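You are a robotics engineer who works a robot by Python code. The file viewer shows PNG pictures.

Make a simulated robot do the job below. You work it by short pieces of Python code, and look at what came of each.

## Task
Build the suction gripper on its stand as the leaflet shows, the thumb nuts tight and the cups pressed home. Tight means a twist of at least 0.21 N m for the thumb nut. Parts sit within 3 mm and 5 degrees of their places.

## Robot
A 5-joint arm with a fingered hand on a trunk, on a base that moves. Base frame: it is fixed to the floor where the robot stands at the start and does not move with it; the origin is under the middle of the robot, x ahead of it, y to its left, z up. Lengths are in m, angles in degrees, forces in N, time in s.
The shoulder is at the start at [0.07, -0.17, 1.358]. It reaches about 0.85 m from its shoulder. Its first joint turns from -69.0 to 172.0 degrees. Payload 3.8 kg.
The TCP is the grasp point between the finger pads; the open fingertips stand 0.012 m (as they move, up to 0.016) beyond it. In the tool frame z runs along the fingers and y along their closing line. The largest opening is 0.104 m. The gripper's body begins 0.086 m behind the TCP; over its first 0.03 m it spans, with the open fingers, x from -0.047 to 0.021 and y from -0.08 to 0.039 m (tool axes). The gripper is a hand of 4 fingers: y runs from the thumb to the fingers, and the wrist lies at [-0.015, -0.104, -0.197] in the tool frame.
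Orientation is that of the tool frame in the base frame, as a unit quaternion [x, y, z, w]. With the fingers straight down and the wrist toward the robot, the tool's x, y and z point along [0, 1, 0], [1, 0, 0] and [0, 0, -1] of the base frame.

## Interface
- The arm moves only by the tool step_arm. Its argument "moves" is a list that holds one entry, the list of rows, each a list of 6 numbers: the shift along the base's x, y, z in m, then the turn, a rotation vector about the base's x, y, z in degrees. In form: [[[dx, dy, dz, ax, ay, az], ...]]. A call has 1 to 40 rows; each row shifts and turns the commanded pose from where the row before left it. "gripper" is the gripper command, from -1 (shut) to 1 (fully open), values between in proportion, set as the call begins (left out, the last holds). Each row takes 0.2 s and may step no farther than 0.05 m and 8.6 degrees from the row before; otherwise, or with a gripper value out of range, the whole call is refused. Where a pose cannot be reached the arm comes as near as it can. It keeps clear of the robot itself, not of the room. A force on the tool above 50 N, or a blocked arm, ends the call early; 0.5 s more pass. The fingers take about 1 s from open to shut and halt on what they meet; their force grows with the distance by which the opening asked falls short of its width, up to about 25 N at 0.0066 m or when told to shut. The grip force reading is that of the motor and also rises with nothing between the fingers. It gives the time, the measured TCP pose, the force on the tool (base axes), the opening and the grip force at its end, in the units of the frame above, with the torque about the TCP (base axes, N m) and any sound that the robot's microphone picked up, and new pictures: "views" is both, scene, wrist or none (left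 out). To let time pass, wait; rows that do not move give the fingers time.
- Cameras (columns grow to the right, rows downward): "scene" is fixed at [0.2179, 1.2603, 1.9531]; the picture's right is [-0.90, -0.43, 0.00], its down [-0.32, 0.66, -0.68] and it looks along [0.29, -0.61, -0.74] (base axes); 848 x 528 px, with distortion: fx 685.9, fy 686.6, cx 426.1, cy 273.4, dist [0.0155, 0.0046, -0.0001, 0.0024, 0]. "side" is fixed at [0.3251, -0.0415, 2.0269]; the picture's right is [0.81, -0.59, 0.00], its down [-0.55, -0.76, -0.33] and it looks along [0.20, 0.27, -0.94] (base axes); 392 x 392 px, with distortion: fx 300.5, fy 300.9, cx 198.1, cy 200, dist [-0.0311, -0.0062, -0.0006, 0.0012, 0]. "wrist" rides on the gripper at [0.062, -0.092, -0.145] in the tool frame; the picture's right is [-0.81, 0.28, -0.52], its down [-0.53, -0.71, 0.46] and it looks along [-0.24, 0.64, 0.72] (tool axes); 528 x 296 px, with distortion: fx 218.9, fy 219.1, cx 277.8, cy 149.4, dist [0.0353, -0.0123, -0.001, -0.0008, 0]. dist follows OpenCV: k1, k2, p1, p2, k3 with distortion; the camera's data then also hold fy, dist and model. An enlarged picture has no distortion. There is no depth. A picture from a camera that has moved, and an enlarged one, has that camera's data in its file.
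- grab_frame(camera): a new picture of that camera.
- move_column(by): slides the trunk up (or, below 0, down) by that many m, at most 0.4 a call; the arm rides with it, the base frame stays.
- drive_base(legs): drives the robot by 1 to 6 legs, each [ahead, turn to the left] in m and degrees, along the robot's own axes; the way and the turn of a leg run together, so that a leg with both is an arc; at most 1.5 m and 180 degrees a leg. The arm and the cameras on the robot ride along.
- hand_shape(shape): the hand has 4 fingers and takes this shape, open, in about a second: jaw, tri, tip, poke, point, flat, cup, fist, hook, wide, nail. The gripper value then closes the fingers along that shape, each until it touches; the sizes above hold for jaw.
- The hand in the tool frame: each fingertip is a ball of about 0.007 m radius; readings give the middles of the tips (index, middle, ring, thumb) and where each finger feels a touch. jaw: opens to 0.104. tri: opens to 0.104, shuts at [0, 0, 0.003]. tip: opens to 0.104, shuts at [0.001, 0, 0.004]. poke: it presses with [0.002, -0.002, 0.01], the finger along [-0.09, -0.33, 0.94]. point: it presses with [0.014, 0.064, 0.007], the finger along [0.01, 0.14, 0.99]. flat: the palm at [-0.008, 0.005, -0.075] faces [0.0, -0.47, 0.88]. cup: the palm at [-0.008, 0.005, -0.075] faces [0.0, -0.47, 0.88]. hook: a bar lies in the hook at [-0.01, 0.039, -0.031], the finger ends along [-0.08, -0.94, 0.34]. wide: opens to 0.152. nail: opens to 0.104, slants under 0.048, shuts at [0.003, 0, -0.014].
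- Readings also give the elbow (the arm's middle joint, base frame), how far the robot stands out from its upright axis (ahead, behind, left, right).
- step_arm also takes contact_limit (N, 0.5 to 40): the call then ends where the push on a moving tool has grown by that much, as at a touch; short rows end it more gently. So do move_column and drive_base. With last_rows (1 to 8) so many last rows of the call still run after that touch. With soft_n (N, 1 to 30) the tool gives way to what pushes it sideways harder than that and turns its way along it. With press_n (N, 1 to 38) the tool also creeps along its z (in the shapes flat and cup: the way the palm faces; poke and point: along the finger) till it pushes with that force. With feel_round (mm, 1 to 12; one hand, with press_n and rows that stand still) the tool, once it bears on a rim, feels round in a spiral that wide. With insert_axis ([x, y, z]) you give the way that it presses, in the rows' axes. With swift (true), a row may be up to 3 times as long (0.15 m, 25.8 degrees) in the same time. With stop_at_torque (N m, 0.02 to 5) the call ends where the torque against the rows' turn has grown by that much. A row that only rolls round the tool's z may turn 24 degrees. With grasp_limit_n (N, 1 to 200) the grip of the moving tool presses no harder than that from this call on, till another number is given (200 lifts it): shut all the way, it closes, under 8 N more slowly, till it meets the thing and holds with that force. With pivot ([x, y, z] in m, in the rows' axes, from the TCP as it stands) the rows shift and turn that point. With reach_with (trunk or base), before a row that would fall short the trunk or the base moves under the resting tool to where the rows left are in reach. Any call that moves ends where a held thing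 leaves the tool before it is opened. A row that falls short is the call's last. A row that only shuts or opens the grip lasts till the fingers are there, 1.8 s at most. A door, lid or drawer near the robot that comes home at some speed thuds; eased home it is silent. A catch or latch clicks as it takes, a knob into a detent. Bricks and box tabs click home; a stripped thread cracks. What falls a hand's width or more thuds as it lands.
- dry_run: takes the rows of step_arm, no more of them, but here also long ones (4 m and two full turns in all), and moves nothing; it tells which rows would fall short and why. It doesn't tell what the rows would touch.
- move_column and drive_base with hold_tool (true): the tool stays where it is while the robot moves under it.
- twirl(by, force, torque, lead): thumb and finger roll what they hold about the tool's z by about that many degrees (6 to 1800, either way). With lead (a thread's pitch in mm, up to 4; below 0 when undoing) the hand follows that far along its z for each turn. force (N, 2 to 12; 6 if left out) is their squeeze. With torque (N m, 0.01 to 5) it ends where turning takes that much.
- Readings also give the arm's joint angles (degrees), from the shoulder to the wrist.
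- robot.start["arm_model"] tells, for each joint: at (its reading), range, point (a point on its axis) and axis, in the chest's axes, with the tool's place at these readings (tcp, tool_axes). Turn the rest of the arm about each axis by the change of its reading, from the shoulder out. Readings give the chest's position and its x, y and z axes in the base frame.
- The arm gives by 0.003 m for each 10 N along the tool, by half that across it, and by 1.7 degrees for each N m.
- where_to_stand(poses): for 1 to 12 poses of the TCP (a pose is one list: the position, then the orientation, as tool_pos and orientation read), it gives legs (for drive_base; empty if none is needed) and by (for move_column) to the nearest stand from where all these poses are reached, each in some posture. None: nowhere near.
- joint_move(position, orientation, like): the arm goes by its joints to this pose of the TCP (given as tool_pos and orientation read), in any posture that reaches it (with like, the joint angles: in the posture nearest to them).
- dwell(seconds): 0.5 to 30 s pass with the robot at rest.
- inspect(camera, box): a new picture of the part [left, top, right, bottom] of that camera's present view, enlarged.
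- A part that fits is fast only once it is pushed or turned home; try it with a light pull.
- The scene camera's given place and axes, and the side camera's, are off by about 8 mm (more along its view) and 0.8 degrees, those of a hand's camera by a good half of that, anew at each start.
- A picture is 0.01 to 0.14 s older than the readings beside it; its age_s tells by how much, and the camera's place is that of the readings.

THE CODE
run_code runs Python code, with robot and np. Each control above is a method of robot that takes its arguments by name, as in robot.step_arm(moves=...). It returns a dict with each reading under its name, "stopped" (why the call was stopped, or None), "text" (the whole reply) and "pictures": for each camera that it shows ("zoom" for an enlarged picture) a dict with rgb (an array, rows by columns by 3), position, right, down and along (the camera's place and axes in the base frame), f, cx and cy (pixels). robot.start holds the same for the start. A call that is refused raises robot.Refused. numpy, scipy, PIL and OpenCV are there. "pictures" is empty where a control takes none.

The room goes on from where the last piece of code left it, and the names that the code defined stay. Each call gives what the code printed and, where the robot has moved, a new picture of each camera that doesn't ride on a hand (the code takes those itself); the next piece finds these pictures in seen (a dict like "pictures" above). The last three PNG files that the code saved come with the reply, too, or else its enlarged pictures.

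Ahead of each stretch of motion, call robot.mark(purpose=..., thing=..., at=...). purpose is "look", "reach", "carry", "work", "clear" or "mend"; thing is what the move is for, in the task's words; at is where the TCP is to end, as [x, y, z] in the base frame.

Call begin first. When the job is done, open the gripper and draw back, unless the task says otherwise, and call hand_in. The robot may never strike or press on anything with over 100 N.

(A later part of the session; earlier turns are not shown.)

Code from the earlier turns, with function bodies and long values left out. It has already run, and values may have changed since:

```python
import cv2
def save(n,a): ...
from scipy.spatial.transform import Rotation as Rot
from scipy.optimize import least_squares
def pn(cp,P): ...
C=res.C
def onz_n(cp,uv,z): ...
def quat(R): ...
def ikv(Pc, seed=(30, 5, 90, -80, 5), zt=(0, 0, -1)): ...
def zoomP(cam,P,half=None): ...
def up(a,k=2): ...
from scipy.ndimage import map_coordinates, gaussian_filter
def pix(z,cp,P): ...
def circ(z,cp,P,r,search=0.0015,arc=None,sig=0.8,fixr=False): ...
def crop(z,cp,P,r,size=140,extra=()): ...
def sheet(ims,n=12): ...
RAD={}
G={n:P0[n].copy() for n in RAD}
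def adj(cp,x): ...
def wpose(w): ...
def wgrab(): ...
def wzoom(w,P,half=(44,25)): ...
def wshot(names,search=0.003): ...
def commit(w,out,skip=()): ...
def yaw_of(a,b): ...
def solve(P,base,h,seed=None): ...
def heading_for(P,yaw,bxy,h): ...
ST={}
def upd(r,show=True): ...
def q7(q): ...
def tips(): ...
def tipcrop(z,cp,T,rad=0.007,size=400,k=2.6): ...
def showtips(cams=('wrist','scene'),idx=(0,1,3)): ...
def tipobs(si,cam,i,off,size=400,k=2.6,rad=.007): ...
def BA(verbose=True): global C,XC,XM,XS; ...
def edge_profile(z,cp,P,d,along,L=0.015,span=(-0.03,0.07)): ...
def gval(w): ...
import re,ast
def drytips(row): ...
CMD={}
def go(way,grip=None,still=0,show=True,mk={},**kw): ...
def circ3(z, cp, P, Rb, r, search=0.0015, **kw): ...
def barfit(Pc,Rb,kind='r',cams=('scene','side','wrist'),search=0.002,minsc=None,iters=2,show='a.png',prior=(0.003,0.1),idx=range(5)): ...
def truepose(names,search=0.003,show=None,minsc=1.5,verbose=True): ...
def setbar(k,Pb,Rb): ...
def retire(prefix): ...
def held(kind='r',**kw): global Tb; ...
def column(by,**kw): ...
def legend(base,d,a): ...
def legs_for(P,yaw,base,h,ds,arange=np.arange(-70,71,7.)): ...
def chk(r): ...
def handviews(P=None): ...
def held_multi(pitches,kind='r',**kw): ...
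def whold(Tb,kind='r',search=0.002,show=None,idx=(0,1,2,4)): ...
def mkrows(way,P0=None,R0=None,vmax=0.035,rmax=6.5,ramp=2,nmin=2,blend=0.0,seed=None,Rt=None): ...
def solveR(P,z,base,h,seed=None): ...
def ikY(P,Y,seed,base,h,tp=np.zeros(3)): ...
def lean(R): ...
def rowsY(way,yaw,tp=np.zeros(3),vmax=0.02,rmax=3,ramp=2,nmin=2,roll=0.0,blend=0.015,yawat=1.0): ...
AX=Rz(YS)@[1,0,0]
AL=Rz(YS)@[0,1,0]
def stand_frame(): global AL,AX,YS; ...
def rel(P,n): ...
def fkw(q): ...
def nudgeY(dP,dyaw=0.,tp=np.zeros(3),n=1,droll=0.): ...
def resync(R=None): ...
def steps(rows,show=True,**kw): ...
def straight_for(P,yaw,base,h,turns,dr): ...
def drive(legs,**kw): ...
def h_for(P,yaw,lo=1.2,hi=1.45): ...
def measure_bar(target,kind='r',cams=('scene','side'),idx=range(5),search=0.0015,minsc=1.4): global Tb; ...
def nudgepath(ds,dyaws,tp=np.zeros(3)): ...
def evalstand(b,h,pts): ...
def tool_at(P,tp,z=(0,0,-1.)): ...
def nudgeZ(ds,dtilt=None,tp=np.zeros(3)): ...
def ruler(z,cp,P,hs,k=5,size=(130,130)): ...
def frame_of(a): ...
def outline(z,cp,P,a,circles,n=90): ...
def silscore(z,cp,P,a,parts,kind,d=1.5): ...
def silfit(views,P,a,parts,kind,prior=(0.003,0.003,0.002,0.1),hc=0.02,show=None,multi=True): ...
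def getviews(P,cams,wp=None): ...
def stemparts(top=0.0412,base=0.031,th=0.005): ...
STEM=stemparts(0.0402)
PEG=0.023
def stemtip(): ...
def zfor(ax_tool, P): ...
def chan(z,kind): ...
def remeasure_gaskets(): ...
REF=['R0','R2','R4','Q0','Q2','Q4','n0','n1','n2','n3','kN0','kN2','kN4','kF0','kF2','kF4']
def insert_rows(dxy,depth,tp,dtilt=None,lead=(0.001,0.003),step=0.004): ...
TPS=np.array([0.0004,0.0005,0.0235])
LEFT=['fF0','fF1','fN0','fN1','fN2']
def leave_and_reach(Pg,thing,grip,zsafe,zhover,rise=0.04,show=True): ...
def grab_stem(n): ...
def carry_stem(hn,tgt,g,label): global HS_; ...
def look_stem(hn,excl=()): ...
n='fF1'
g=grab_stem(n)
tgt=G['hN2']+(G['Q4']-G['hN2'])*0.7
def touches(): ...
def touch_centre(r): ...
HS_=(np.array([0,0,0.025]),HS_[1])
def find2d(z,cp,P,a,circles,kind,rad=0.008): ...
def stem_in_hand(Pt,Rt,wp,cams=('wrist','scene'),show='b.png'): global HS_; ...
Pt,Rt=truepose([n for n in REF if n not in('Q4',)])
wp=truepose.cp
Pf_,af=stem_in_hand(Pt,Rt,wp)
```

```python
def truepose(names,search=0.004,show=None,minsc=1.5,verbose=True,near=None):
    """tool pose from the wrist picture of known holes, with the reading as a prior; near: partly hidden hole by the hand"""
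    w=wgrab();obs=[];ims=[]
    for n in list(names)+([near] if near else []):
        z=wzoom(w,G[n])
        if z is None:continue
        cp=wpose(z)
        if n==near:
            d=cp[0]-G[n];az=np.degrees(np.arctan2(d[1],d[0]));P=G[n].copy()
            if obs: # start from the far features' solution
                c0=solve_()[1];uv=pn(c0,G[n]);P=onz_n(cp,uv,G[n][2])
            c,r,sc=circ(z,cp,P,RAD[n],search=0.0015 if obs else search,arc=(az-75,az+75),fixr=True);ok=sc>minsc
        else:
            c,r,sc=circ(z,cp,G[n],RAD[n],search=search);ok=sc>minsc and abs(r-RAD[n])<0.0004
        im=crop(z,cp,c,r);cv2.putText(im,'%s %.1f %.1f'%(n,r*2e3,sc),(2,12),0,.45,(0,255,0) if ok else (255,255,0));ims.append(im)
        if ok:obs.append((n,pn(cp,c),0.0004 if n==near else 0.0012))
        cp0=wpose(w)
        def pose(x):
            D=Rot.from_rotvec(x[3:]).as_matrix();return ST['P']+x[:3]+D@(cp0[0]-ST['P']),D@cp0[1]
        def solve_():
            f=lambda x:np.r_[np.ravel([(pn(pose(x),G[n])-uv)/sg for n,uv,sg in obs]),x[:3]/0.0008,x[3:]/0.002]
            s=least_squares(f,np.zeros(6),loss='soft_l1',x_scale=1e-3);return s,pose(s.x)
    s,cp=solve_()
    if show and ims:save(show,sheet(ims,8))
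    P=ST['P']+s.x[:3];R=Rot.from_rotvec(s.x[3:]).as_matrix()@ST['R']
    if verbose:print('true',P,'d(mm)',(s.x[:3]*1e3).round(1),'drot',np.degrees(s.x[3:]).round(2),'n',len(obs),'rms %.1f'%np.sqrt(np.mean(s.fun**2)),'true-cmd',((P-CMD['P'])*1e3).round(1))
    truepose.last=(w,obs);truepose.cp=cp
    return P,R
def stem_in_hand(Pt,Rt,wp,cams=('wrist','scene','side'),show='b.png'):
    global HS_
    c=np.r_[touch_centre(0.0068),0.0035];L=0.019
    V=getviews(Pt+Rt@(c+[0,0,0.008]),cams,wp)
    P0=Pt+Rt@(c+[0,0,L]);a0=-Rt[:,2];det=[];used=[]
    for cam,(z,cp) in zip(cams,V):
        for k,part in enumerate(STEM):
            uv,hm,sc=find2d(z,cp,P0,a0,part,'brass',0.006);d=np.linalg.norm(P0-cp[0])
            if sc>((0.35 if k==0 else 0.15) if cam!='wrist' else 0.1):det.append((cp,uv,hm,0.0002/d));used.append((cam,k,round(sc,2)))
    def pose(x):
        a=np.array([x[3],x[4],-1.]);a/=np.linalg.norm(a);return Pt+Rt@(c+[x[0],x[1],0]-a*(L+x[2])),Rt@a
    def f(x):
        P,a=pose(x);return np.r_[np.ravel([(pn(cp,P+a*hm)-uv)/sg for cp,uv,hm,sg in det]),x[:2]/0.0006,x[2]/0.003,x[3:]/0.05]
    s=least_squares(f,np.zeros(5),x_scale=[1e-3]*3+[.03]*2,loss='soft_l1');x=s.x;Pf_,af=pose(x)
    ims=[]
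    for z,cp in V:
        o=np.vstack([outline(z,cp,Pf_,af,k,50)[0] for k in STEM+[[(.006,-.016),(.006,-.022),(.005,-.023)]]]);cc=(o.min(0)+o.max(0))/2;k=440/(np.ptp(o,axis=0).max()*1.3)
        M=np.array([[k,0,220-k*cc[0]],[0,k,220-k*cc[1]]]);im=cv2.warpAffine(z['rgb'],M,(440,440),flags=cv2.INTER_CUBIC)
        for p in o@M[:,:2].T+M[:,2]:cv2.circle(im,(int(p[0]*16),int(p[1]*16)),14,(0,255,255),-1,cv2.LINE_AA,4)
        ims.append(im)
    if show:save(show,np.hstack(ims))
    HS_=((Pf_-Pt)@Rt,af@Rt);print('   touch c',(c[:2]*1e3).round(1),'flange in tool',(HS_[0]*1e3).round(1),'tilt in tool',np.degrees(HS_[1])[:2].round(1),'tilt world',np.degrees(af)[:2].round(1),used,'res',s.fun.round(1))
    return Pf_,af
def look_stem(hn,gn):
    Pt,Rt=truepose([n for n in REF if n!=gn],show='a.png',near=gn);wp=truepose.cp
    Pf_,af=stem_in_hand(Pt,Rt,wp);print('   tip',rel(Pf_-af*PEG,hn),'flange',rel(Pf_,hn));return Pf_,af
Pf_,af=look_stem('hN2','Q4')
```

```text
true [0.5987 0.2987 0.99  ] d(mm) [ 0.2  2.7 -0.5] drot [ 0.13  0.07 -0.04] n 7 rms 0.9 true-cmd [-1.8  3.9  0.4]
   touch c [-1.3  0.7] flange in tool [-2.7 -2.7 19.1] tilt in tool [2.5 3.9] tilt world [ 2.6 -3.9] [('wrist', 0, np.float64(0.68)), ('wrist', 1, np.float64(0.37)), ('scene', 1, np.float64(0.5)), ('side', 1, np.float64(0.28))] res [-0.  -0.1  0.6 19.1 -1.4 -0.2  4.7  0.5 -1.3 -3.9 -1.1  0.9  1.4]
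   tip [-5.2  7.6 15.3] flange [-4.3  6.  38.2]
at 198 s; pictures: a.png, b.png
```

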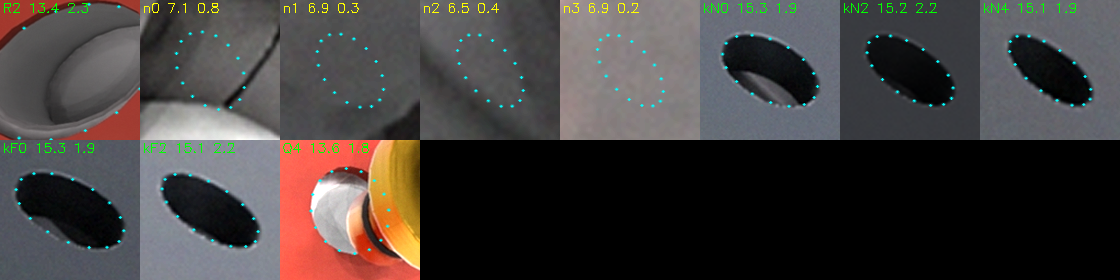

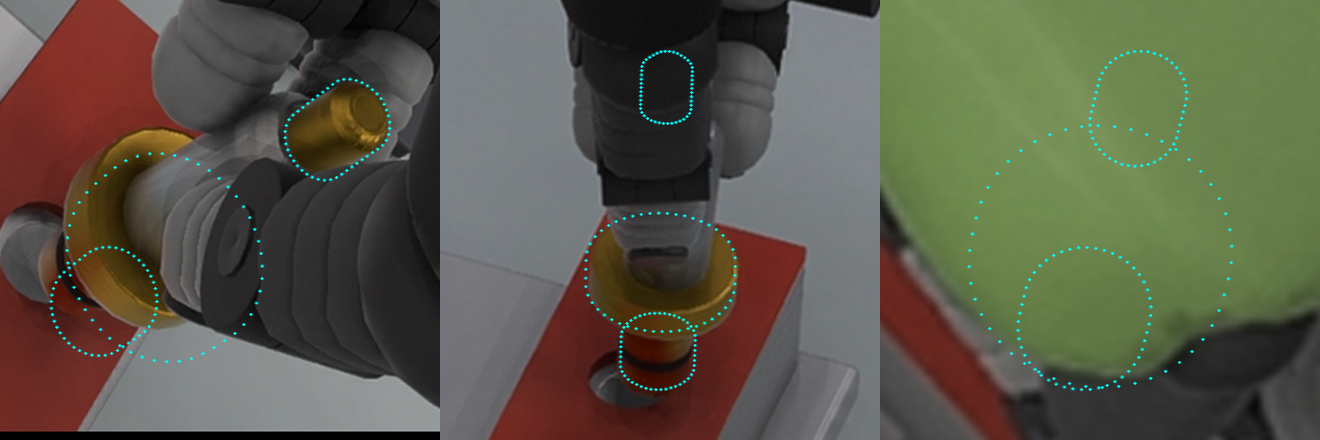

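```python
def overlay(V,P,a,parts,show):
    ims=[]
    for z,cp in V:
        o=np.vstack([outline(z,cp,P,a,k,50)[0] for k in parts]);cc=(o.min(0)+o.max(0))/2;k=520/(np.ptp(o,axis=0).max()*1.35)
        M=np.array([[k,0,260-k*cc[0]],[0,k,260-k*cc[1]]]);im=cv2.warpAffine(z['rgb'],M,(520,520),flags=cv2.INTER_CUBIC)
        for p in o@M[:,:2].T+M[:,2]:cv2.circle(im,(int(p[0]*16),int(p[1]*16)),14,(0,255,255),-1,cv2.LINE_AA,4)
        ims.append(im)
    if show:save(show,np.hstack(ims))
def stem_in_hand(Pt,Rt,wp,cams=('wrist','scene'),show='b.png'):
    global HS_
    c=np.r_[touch_centre(0.0068),0.0035];L=0.019
    V=getviews(Pt+Rt@(c+[0,0,0.012]),cams,wp)
    P0=Pt+Rt@(c+[0,0,L]);a0=-Rt[:,2];det=[];used=[]
    for cam,(z,cp) in zip(cams,V):
        d=np.linalg.norm(P0-cp[0])
        uv,hm,sc=find2d(z,cp,P0,a0,STEM[0],'brass',0.006)
        if sc>0.45:det.append((cp,uv,hm,0.0002/d));used.append((cam,'barb',round(float(sc),2)))
        uv,hm,sc=find2d(z,cp,P0,a0,STEM[1],'brass',0.006)
        if sc>0.2:
            Pc=onz_n(cp,uv,P0[2]+hm)-[0,0,hm];e=cp[0]-Pc;az=np.degrees(np.arctan2(e[1],e[0]))
            arc=(az-20,az+130) if cam=='wrist' else (az-100,az+100)
            cc,r_,s2=circ(z,cp,Pc,0.0119,search=0.0012,arc=arc,fixr=True)
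            det.append((cp,pn(cp,cc),0.,0.0002/d));used.append((cam,'flange',round(float(sc),2),round(float(s2),1)))
    def pose(x):
        a=np.array([x[3],x[4],-1.]);a/=np.linalg.norm(a);return Pt+Rt@(c+[x[0],x[1],0]-a*(L+x[2])),Rt@a
    def f(x):
        P,a=pose(x);return np.r_[np.ravel([(pn(cp,P+a*hm)-uv)/sg for cp,uv,hm,sg in det]),x[:2]/0.0006,x[2]/0.003,x[3:]/0.05]
    s=least_squares(f,np.zeros(5),x_scale=[1e-3]*3+[.03]*2,loss='soft_l1');x=s.x;Pf_,af=pose(x)
    overlay(V,Pf_,af,[STEM[0],[(.012,0),(.0119,0)],[(.006,-.0215),(.005,-.023)]],show)
    HS_=((Pf_-Pt)@Rt,af@Rt);print('   touch c',(c[:2]*1e3).round(1),'flange in tool',(HS_[0]*1e3).round(1),'tilt in tool',np.degrees(HS_[1])[:2].round(1),'tilt world',np.degrees(af)[:2].round(1),used,'res',s.fun.round(1))
    return Pf_,af
Pf_,af=look_stem('hN2','Q4')
```

```text
true [0.5987 0.2987 0.99  ] d(mm) [ 0.2  2.7 -0.5] drot [ 0.13  0.07 -0.04] n 7 rms 0.9 true-cmd [-1.8  3.9  0.4]
   touch c [-1.3  0.7] flange in tool [-2.8  2.7 22.9] tilt in tool [-0.3 -0.7] tilt world [-1.4 -0.2] [('wrist', 'barb', 0.68), ('wrist', 'flange', 0.37, 0.9), ('scene', 'flange', 0.5, 1.3)] res [-0.2  0.1 -0.7  1.2  0.1 -4.1 -2.7  3.   0.1 -0.1 -0.3]
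   tip [-2.5  0.7 11.5] flange [-3.   0.7 34.5]
at 198 s; pictures: a.png, b.png
```

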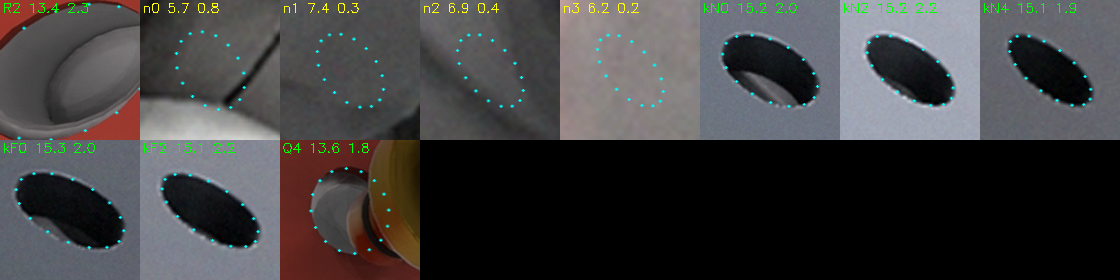

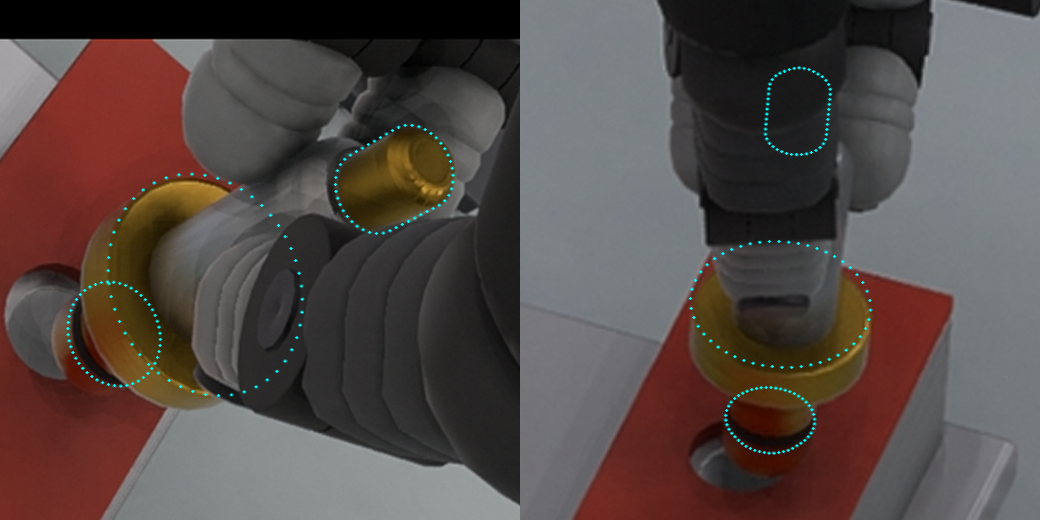

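```python
import inspect as _i, time
Pf_,af=look_stem('hN2','Q4')
print(rel(G['Q4'],'hN2'))
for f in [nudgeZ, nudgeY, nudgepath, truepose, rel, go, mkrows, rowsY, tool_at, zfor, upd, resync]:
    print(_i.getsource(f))
```

```text
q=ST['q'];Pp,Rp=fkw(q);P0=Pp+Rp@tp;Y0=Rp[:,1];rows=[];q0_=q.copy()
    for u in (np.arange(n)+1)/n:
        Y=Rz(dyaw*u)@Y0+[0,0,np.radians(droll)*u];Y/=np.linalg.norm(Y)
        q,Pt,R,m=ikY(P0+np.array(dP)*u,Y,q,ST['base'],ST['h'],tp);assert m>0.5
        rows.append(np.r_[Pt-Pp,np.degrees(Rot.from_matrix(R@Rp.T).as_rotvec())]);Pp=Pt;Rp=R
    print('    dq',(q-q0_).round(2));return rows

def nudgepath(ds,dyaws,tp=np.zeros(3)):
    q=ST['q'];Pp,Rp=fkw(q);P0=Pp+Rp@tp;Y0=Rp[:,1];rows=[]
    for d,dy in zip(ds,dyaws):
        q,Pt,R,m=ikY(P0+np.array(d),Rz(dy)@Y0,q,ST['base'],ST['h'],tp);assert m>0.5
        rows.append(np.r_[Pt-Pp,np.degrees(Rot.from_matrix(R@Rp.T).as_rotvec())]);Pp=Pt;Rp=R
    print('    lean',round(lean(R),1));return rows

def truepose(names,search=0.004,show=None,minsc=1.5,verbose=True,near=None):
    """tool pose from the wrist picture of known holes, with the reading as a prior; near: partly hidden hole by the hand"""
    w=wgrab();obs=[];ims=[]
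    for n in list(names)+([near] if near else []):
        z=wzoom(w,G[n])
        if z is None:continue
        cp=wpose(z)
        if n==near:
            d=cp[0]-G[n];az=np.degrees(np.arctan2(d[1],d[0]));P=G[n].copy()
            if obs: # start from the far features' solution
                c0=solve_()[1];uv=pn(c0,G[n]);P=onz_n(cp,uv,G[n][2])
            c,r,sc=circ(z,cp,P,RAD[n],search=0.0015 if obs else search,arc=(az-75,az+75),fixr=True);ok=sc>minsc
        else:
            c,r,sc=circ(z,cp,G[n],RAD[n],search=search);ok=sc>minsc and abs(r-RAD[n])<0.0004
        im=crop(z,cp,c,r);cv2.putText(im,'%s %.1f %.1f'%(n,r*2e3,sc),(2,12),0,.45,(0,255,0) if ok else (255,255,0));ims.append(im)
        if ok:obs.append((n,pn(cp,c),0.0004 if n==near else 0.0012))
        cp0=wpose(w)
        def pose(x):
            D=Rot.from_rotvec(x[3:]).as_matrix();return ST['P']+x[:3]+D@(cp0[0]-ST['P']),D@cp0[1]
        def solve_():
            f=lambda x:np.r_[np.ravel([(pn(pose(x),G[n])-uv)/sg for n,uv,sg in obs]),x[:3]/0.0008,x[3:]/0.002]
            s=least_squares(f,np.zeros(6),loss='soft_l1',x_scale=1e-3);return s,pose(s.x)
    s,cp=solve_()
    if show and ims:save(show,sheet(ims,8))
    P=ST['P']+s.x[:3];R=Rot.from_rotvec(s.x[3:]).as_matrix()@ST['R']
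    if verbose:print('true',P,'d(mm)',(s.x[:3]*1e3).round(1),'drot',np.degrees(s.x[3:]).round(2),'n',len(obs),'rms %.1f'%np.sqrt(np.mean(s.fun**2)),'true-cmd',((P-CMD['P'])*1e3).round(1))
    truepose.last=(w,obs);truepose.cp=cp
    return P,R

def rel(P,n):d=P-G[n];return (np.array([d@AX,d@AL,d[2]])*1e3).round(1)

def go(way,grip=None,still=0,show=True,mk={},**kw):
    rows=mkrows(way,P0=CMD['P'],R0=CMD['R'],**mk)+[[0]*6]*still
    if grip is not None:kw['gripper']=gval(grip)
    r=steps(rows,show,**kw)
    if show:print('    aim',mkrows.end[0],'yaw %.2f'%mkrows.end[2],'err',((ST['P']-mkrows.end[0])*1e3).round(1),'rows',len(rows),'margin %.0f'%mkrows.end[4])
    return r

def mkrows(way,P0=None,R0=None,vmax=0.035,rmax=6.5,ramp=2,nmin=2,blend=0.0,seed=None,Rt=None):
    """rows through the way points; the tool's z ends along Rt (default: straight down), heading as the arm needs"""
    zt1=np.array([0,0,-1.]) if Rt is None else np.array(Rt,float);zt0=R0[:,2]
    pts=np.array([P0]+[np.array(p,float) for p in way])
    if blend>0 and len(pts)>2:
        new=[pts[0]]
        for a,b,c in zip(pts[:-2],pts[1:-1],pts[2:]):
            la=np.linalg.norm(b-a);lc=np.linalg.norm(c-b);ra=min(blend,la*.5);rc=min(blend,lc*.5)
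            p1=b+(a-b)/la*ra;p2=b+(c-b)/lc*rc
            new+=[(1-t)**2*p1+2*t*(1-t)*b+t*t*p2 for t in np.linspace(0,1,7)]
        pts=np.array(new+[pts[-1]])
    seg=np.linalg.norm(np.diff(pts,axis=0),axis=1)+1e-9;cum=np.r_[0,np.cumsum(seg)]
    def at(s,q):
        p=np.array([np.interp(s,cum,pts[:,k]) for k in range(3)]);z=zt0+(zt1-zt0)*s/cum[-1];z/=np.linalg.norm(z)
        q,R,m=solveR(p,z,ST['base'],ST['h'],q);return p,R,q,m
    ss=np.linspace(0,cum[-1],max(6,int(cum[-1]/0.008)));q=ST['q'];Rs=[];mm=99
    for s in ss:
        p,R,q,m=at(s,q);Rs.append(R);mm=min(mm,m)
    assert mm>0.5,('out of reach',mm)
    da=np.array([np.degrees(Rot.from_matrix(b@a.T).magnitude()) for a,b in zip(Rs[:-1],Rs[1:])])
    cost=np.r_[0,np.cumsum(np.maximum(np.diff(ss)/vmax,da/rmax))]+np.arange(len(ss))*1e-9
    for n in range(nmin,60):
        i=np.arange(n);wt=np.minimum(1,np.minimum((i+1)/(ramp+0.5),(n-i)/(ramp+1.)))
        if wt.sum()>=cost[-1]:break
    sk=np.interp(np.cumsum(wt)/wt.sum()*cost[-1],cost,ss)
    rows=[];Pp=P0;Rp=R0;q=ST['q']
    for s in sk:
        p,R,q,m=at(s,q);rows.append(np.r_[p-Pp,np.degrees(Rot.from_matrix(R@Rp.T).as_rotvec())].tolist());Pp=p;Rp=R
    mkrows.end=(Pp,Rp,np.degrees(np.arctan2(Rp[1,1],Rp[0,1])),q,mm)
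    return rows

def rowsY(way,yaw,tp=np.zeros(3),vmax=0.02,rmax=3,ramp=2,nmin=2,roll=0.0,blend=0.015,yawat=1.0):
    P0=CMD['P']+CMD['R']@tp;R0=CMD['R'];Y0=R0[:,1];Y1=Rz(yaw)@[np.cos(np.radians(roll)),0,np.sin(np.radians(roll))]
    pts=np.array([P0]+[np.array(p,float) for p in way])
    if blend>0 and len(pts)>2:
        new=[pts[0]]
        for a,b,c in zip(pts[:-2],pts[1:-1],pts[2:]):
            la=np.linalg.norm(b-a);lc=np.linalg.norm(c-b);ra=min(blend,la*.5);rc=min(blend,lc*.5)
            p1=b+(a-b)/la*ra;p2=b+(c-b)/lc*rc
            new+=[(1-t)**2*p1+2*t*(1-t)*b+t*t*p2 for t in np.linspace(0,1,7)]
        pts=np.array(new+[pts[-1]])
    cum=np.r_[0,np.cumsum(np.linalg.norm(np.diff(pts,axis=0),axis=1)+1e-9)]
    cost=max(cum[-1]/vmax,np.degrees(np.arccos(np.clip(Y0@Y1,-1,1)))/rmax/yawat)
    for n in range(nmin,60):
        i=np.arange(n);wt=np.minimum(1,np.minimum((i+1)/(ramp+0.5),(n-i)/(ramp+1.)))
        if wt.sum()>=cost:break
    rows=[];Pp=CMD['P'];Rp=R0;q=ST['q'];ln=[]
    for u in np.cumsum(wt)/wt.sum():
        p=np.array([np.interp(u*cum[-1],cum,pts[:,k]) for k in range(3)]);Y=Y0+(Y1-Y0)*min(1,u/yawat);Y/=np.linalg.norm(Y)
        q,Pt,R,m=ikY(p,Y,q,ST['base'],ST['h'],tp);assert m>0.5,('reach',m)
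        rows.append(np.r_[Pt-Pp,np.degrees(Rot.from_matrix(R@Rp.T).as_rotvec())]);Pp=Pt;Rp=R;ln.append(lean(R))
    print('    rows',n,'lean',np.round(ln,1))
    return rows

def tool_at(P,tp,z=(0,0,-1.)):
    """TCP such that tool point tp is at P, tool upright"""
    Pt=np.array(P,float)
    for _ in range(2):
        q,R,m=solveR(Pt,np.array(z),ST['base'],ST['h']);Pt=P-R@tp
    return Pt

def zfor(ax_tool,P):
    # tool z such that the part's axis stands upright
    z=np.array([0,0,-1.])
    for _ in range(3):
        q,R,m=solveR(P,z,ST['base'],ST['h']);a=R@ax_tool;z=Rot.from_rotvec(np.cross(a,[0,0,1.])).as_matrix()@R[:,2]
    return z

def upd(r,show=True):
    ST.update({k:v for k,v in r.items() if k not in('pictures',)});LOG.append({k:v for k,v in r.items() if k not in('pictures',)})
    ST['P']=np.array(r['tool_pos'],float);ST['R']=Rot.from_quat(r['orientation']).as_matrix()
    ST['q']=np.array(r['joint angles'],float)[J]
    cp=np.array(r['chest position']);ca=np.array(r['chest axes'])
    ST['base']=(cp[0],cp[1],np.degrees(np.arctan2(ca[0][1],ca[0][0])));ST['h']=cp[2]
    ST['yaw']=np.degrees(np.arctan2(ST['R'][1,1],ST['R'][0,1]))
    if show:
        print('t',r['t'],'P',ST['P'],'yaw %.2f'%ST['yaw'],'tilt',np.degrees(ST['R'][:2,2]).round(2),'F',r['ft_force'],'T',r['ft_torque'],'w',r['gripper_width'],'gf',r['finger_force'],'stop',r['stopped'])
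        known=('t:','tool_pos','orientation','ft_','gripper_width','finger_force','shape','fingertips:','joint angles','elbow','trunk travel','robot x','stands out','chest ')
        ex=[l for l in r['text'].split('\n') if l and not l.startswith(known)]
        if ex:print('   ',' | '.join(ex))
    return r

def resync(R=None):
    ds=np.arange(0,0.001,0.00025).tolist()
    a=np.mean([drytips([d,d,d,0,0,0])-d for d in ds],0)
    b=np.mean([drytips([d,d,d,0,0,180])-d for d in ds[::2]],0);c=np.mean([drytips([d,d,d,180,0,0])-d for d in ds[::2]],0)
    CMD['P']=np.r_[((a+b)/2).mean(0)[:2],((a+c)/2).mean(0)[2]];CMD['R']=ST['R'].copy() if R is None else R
at 198 s; pictures: a.png, b.png
```

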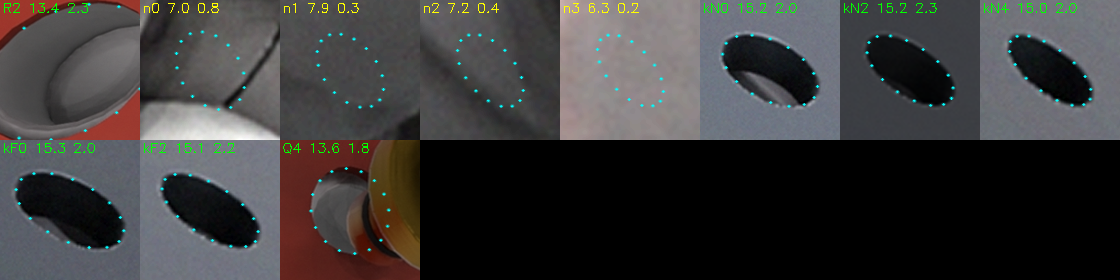

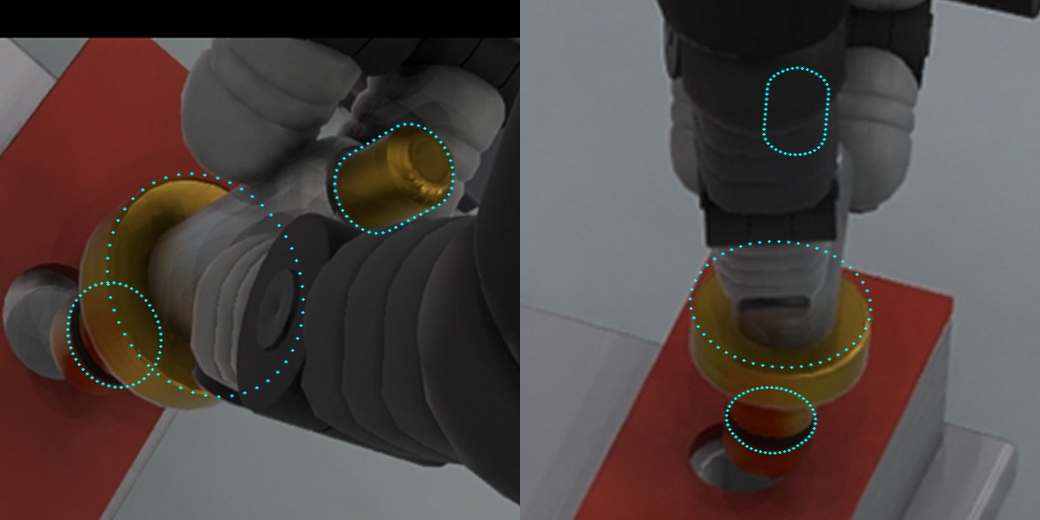

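```python
Pf_,af=look_stem('hN2','Q4');print(rel(G['Q4'],'hN2'))
V=getviews(Pf_-af*0.015,('wrist','scene'),truepose.cp)
ims=[]
for z,cp in V:
    c=pix(z,cp,Pf_-af*0.02) if False else None
    parts=[[(.006,-.0255),(.005,-.027)],[(.012,-0.005),(.0119,-0.005)]]
overlay(V,Pf_,af,parts,'c.png')
```

```text
true [0.5987 0.2987 0.99  ] d(mm) [ 0.2  2.7 -0.5] drot [ 0.14  0.07 -0.04] n 7 rms 0.9 true-cmd [-1.8  3.9  0.4]
   touch c [-1.3  0.7] flange in tool [-2.8  2.5 22.5] tilt in tool [-0.  -0.8] tilt world [-1.1 -0.1] [('wrist', 'barb', 0.68), ('wrist', 'flange', 0.37, 0.9), ('scene', 'flange', 0.5, 1.3)] res [-0.2  0.1 -0.8  1.2  0.1 -4.7 -2.6  2.6  0.  -0.  -0.3]
   tip [-2.7  0.9 11.8] flange [-3.1  0.9 34.8]
[ 1.9 -0.8  3.1]
at 198 s; pictures: a.png, b.png, c.png
```

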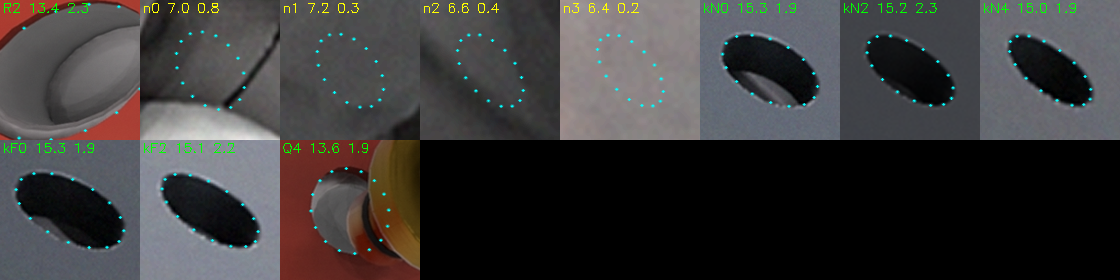

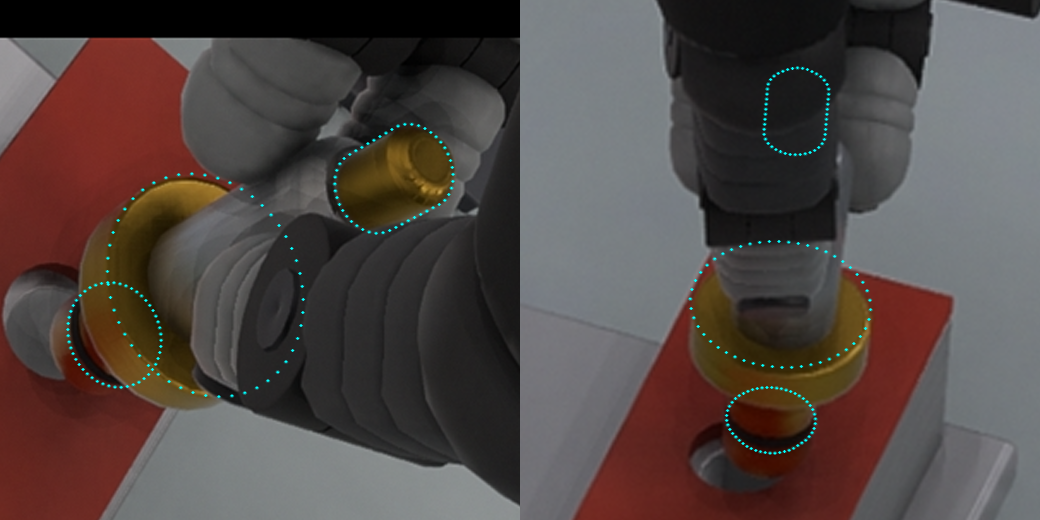

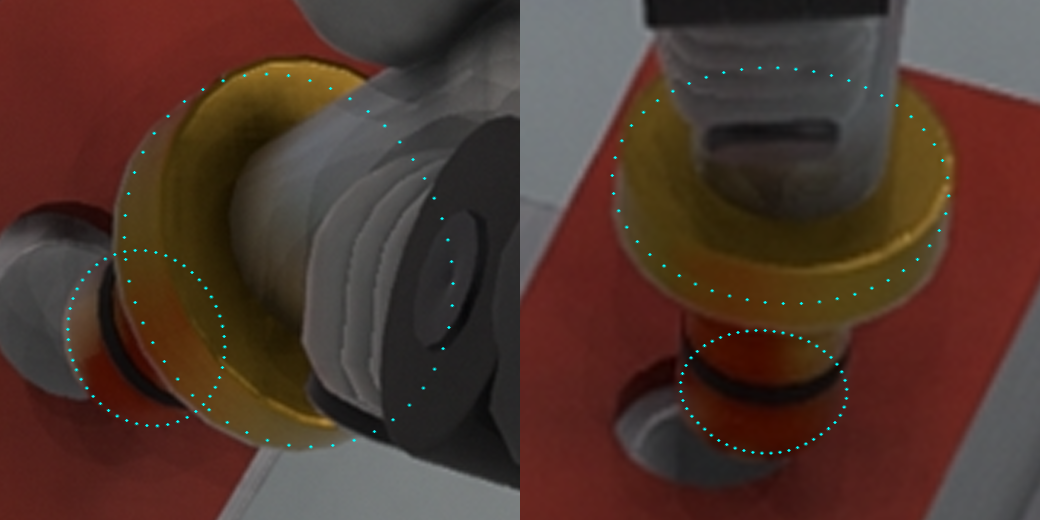

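```python
PEG=0.0265
src=_i.getsource(stem_in_hand).replace("[(.006,-.0215),(.005,-.023)]","[(.006,-.025),(.005,-.0265)]").replace("def stem_in_hand","def stem_in_hand")
exec(src)
tip=Pf_-af*PEG;tgt=G['hN2']+0.7*(G['Q4']-G['hN2'])
d=(tgt-tip)*[1,1,0];print(d)
robot.mark(purpose='carry',thing='stem into the near rail end hole',at=(CMD['P']+d+[0,0,-0.027]).tolist())
chk(steps(nudgeZ([d*0.6+[0,0,-0.0008],d+[0,0,-0.002]],None,stemtip()),contact_limit=4))
Pf_,af=look_stem('hN2','Q4')
```

```text
[ 0.004  -0.0011 -0.    ]
t 199.1 P [0.6034 0.294  0.988 ] yaw -72.39 tilt [0.91 0.84] F [-0.7, -0.4, -1.5] T [-0.01, 0.0, 0.02] w 0.0038 gf 5.5 stop None
    touch: [[0.0043, 0.0038, 0.0034], [-0.0062, 0.0067, 0.005], -, [-0.0004, -0.0058, 0.0036]] | joints allow a turn about the tool's z of: [0.0, 0.0]
true [0.6037 0.2971 0.9882] d(mm) [0.3 3.1 0.2] drot [ 0.15  0.07 -0.05] n 8 rms 0.9 true-cmd [-0.8  3.5  0.6]
   touch c [-2.  1.] flange in tool [-2.6  2.8 25.2] tilt in tool [-2.1 -0.6] tilt world [-3.  -1.1] [('wrist', 'barb', 0.7), ('wrist', 'flange', 0.37, 0.9), ('scene', 'flange', 0.52, 1.4)] res [-0.3  0.1  0.6  0.6 -1.  -0.3 -2.2  2.6  0.9 -0.7 -0.2]
   tip [ 3.6 -0.8  3.9] flange [ 2.2 -1.2 30.3]
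at 199 s; pictures: scene, side, a.png, b.png
```

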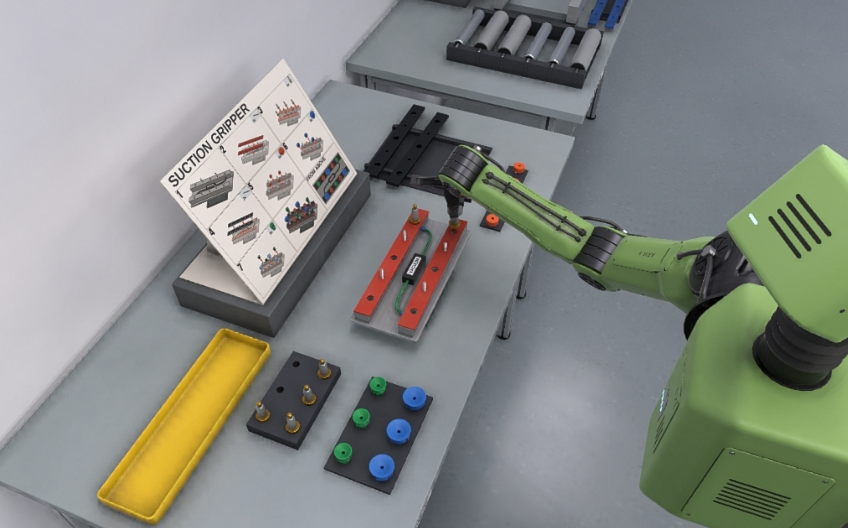

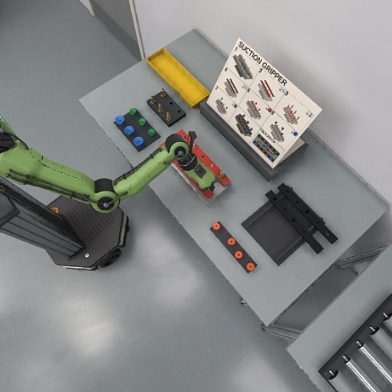

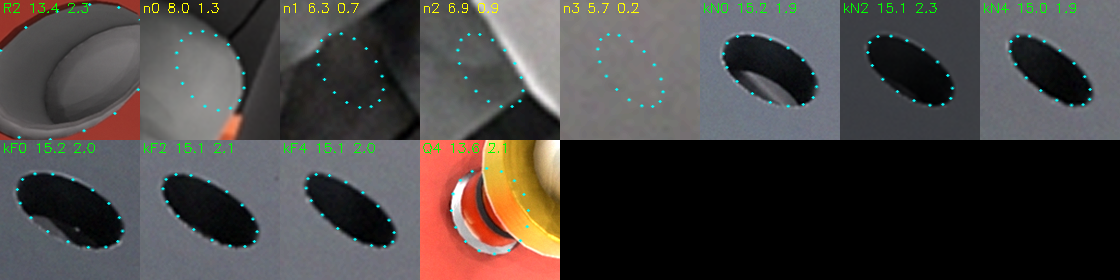

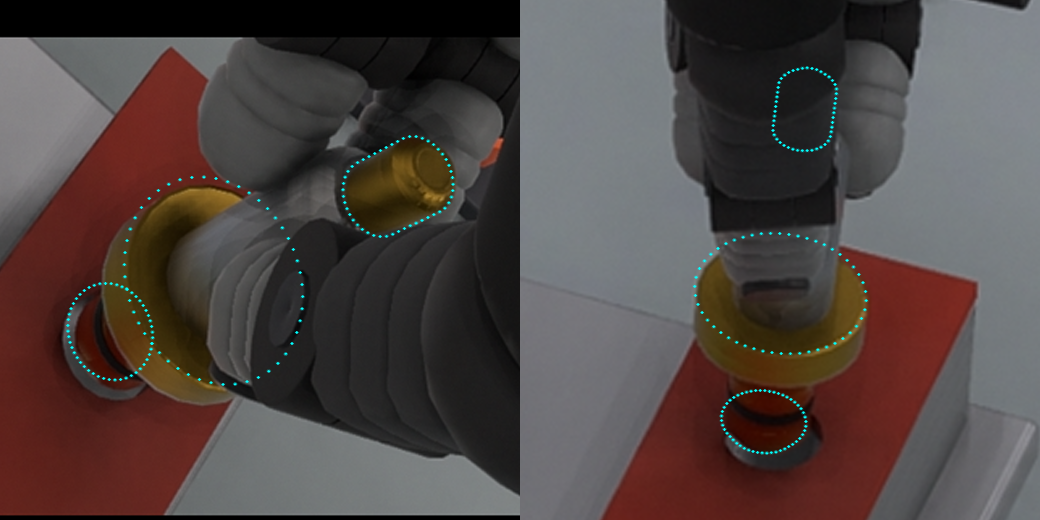

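```python
s=-1.8e-3*AX+0.5e-3*AL
ds=[s*0.3+[0,0,-0.002],s*0.7+[0,0,-0.0035],s+[0,0,-0.005]]+[s+[0,0,-z] for z in (0.008,0.012,0.016,0.020,0.023,0.0255)]
r=steps(nudgeZ(ds,None,stemtip()),contact_limit=4)
REF.remove('Q4')
Pt,Rt=truepose(REF,show='a.png');Pf_,af=stem_in_hand(Pt,Rt,truepose.cp);print('flange',rel(Pf_,'hN2'))
```

```text
t 201.7 P [0.6027 0.2954 0.9661] yaw -71.00 tilt [0.92 0.74] F [-0.3, -0.4, 1.1] T [-0.05, -0.03, 0.01] w 0.0048 gf 7.2 stop stopped in row 9: the force on the tool changed by as much as was asked; the commanded pose now lies on the row's line, as far along as the tool got
    touch: [[0.0045, 0.0037, 0.0027], [-0.0056, 0.0068, 0.004], -, [-0.001, -0.0061, 0.0033]] | joints allow a turn about the tool's z of: [0.0, 0.0] | stopped in row 9: the force on the tool changed by as much as was asked; the commanded pose now lies on the row's line, as far along as the tool got
true [0.6024 0.2988 0.9658] d(mm) [-0.3  3.4 -0.3] drot [ 0.08  0.05 -0.06] n 6 rms 1.0 true-cmd [0.3 5.1 0.1]
   touch c [-1.8  0.9] flange in tool [-4.1  3.4 22.9] tilt in tool [0.7 0.4] tilt world [-0.1 -1. ] [('wrist', 'barb', 0.71), ('wrist', 'flange', 0.34, 1.3), ('scene', 'flange', 0.5, 2.0)] res [-0.2  0.1 -0.4  0.9 -0.1 -1.5 -3.4  4.4  0.1  0.3  0.1]
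flange [-0.2 -0.5 10.1]
at 202 s; pictures: scene, side, a.png, b.png
```

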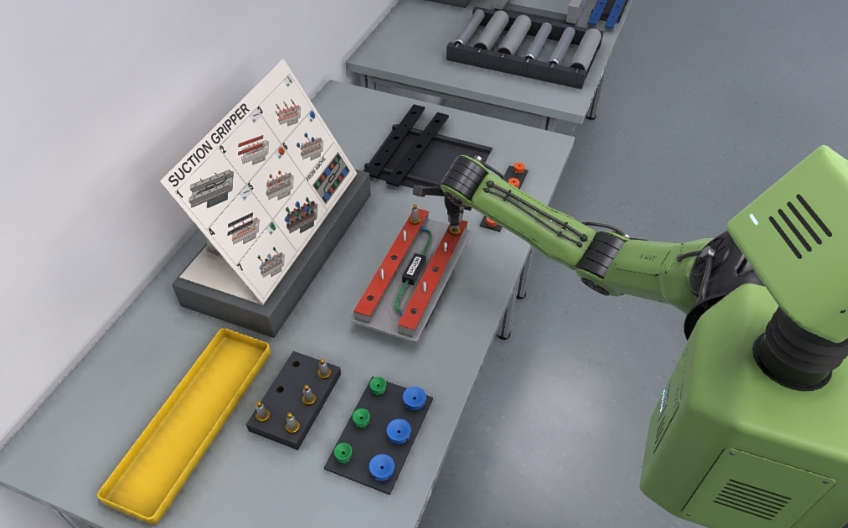

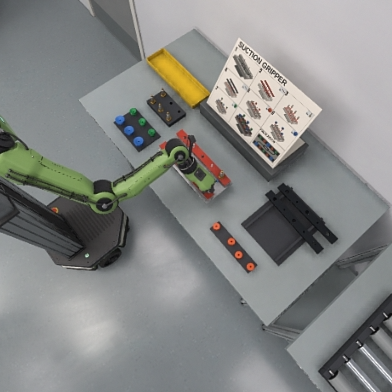

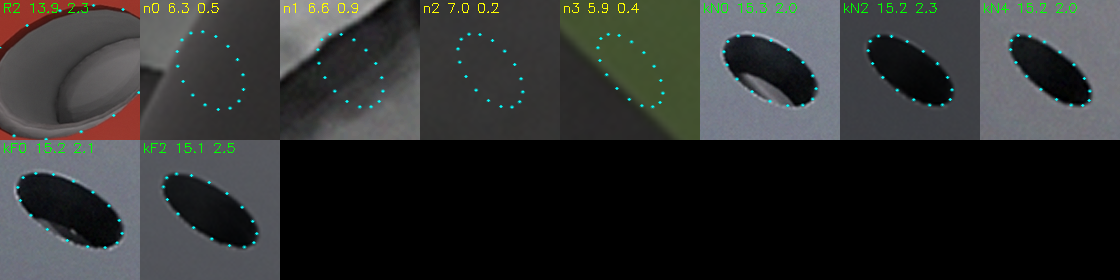

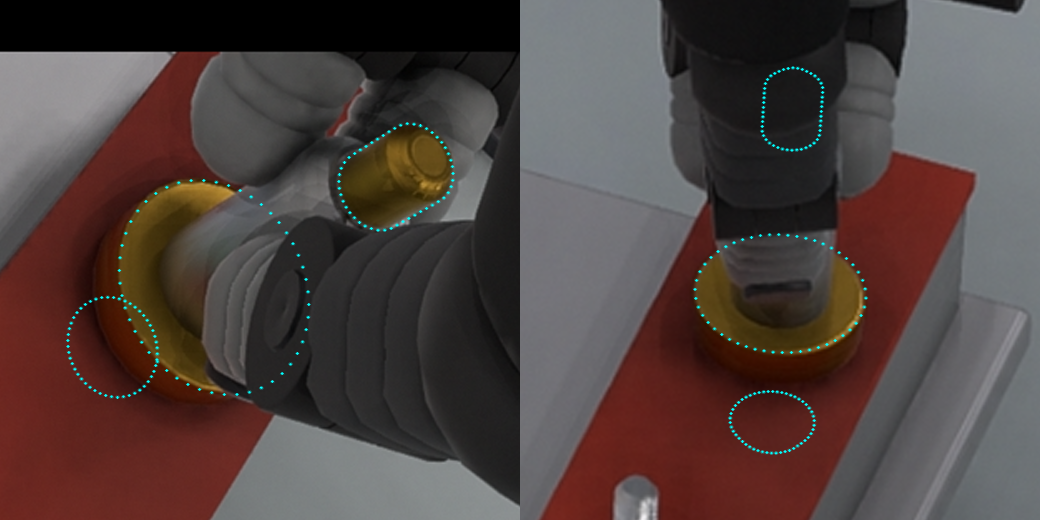

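```python
leave_and_reach(tool_at(G['fF0'],TPS),('stem in the near rail end hole','third stem'),0.028,1.01,0.955)
for hn in ('hF2','hN2'):
    P0=G[hn]+[0,0,0.0085];V=getviews(P0+[0,0,.015],('scene','side'))
    Pp,aa=silfit(V,P0,np.array([0,0,1.]),STEM,'brass',show=True);print(hn,rel(Pp,hn),np.degrees(aa[:2]).round(1),silfit.sc)
    if hn=='hF2':im=silfit.im
save('c.png',np.vstack([im,silfit.im]))
```

```text
t 203.1 P [0.6012 0.2925 0.9662] yaw -71.00 tilt [0.81 0.72] F [0.1, 0.4, 0.6] T [0.0, -0.03, 0.02] w 0.0282 gf 0.1 stop None
    mean force: [0.07, 0.06, 0.11] | joints allow a turn about the tool's z of: [0.0, 0.0]
t 207.0 P [0.7406 0.8123 0.9058] yaw 22.02 tilt [-0.1   0.06] F [-0.5, 0.7, -1.0] T [0.01, 0.01, -0.03] w 0.0278 gf 0.0 stop None
    joints allow a turn about the tool's z of: [0.0, 0.0]
    aim [0.7409 0.8104 0.9045] yaw 21.82 err [-0.3  1.9  1.3] rows 17 margin 12
hF2 [0.4 0.2 8.8] [-0.1 -0.1] [np.float64(1.08), np.float64(1.08)]
hN2 [ 0.  -0.3  9. ] [-0.1 -0. ] [np.float64(1.08), np.float64(1.07)]
at 207 s; pictures: scene, side, c.png
```

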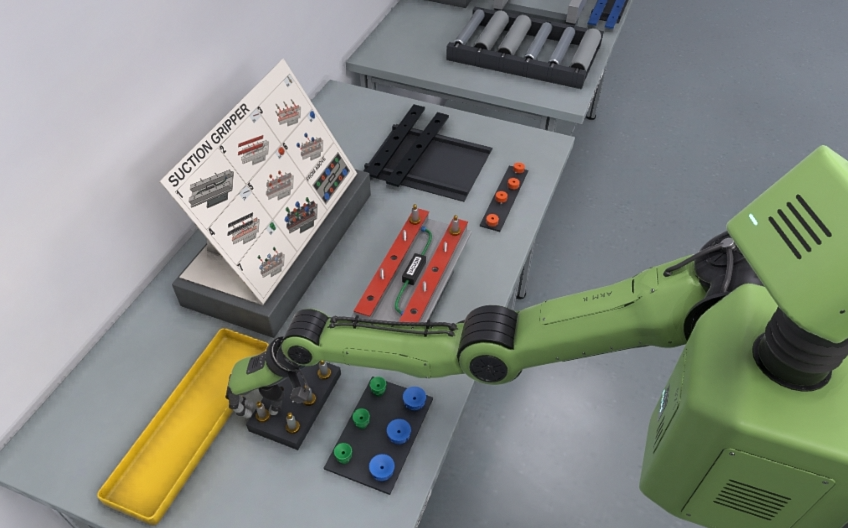

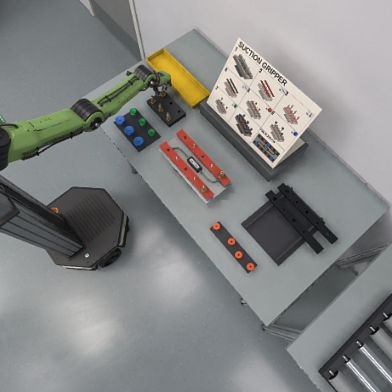

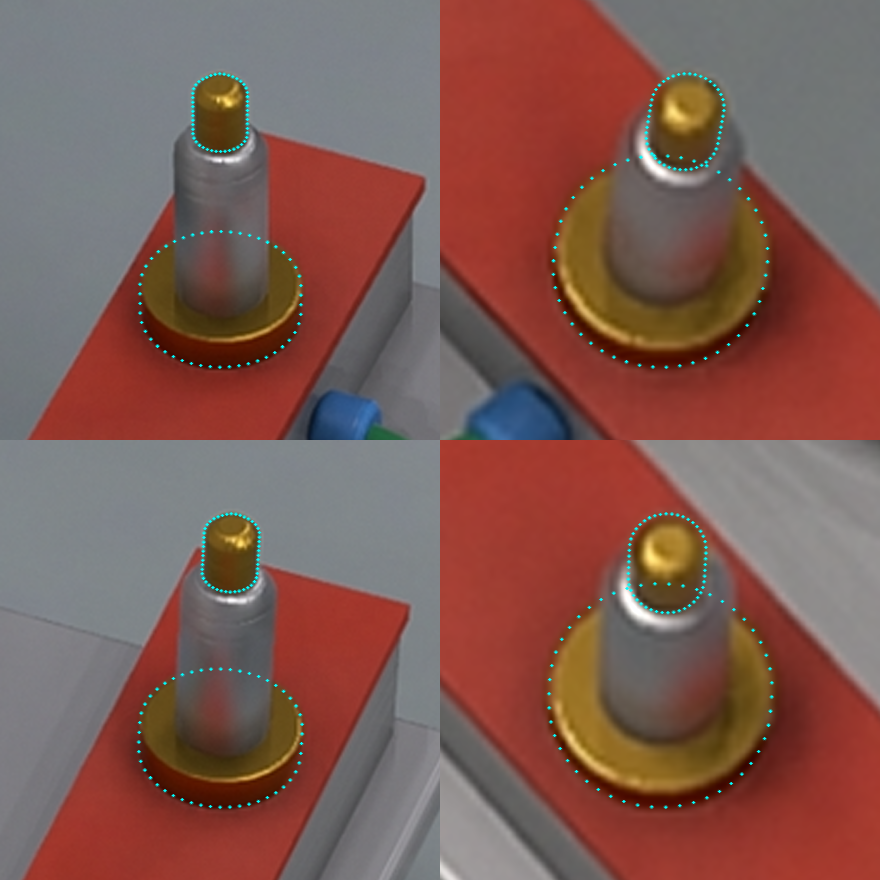

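```python
STEM[1]=[(0.012,0),(0.012,-0.006)]
def remeasure_gaskets():
    for k,hn in(('R','hF'),('Q','hN')):
        for i,j in((0,0),(2,1),(4,2)):
            n=k+str(i)
            if n not in REF: continue
            P=G[n].copy();P[2]=G[hn+'1'][2]+0.003;z=zoomP('scene',P);c,r_,sc=circ(z,C['scene'],P,RAD[n],search=0.0015)
            if sc>1.6 and abs(r_-RAD[n])<0.0002:G[n]=c;print(n,rel(c,hn+str(j))[:2],end='; ')
    print()
remeasure_gaskets()
g=grab_stem('fF0')
hn,gn='hF1','R2';tgt=G[hn]+0.6*(G[gn]-G[hn])
carry_stem(hn,tgt,g,'third stem into the far rail middle hole')
Pf_,af=look_stem(hn,gn)
```

```text
R0 [-1.3  0.7]; R2 [-0.7  0.6]; Q0 [-1.  -0.8]; Q2 [ 0.  -0.9]; 
true [0.7398 0.8134 0.9054] d(mm) [-0.8  1.1 -0.4] drot [ 0.01 -0.   -0.02] n 1 rms 0.7 true-cmd [-1.1  3.1  0.9]
flange in tool [-2.9  0.4 24.4]
t 207.4 P [0.7402 0.8089 0.9052] yaw 21.51 tilt [-0.06 -0.09] F [0.6, 0.7, 0.0] T [0.03, 0.0, 0.03] w 0.0278 gf 0.1 stop None
    joints allow a turn about the tool's z of: [0.0, 0.0]
t 209.1 P [0.7403 0.8089 0.905 ] yaw 21.51 tilt [-0.06 -0.09] F [0.4, 0.3, 0.0] T [-0.01, 0.0, 0.01] w 0.0067 gf 5.5 stop None
    mean force: [0.06, 0.02, 0.14] | touch: [[0.0057, 0.0086, 0.0038], [-0.0035, 0.0047, 0.0045], -, [0.0004, -0.0042, 0.0033]] | joints allow a turn about the tool's z of: [0.0, 0.0]
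t 212.6 P [0.6784 0.4153 0.9915] yaw -40.10 tilt [0.54 1.01] F [0.5, 1.0, -1.2] T [0.01, -0.03, -0.01] w 0.0045 gf 5.5 stop None
    touch: [[0.006, 0.0064, 0.0049], [-0.0055, 0.0047, 0.0036], -, [-0.0001, -0.0041, 0.0033]] | joints allow a turn about the tool's z of: [0.0, 0.0]
    aim [0.681  0.4159 0.9922] yaw -39.79 err [-2.6 -0.6 -0.7] rows 15 margin 13
true [0.6784 0.4162 0.9915] d(mm) [-0.   0.9 -0. ] drot [ 0.2   0.03 -0.12] n 4 rms 0.7 true-cmd [-2.6  0.3 -0.7]
   touch c [0.7 2.4] flange in tool [ 1.1  2.1 23.7] tilt in tool [ 0.2 -0.3] tilt world [-0.6 -0.8] [('wrist', 'barb', 0.74), ('wrist', 'flange', 0.37, 1.3), ('scene', 'flange', 0.47, 1.5)] res [ 0.2 -0.1 -0.2 -1.4  1.6  0.4  0.8 -0.8  0.4  0.1 -0.1]
   tip [-1.1  0.6  8.5] flange [-1.4  0.3 35. ]
at 213 s; pictures: scene, side, a.png, b.png
```

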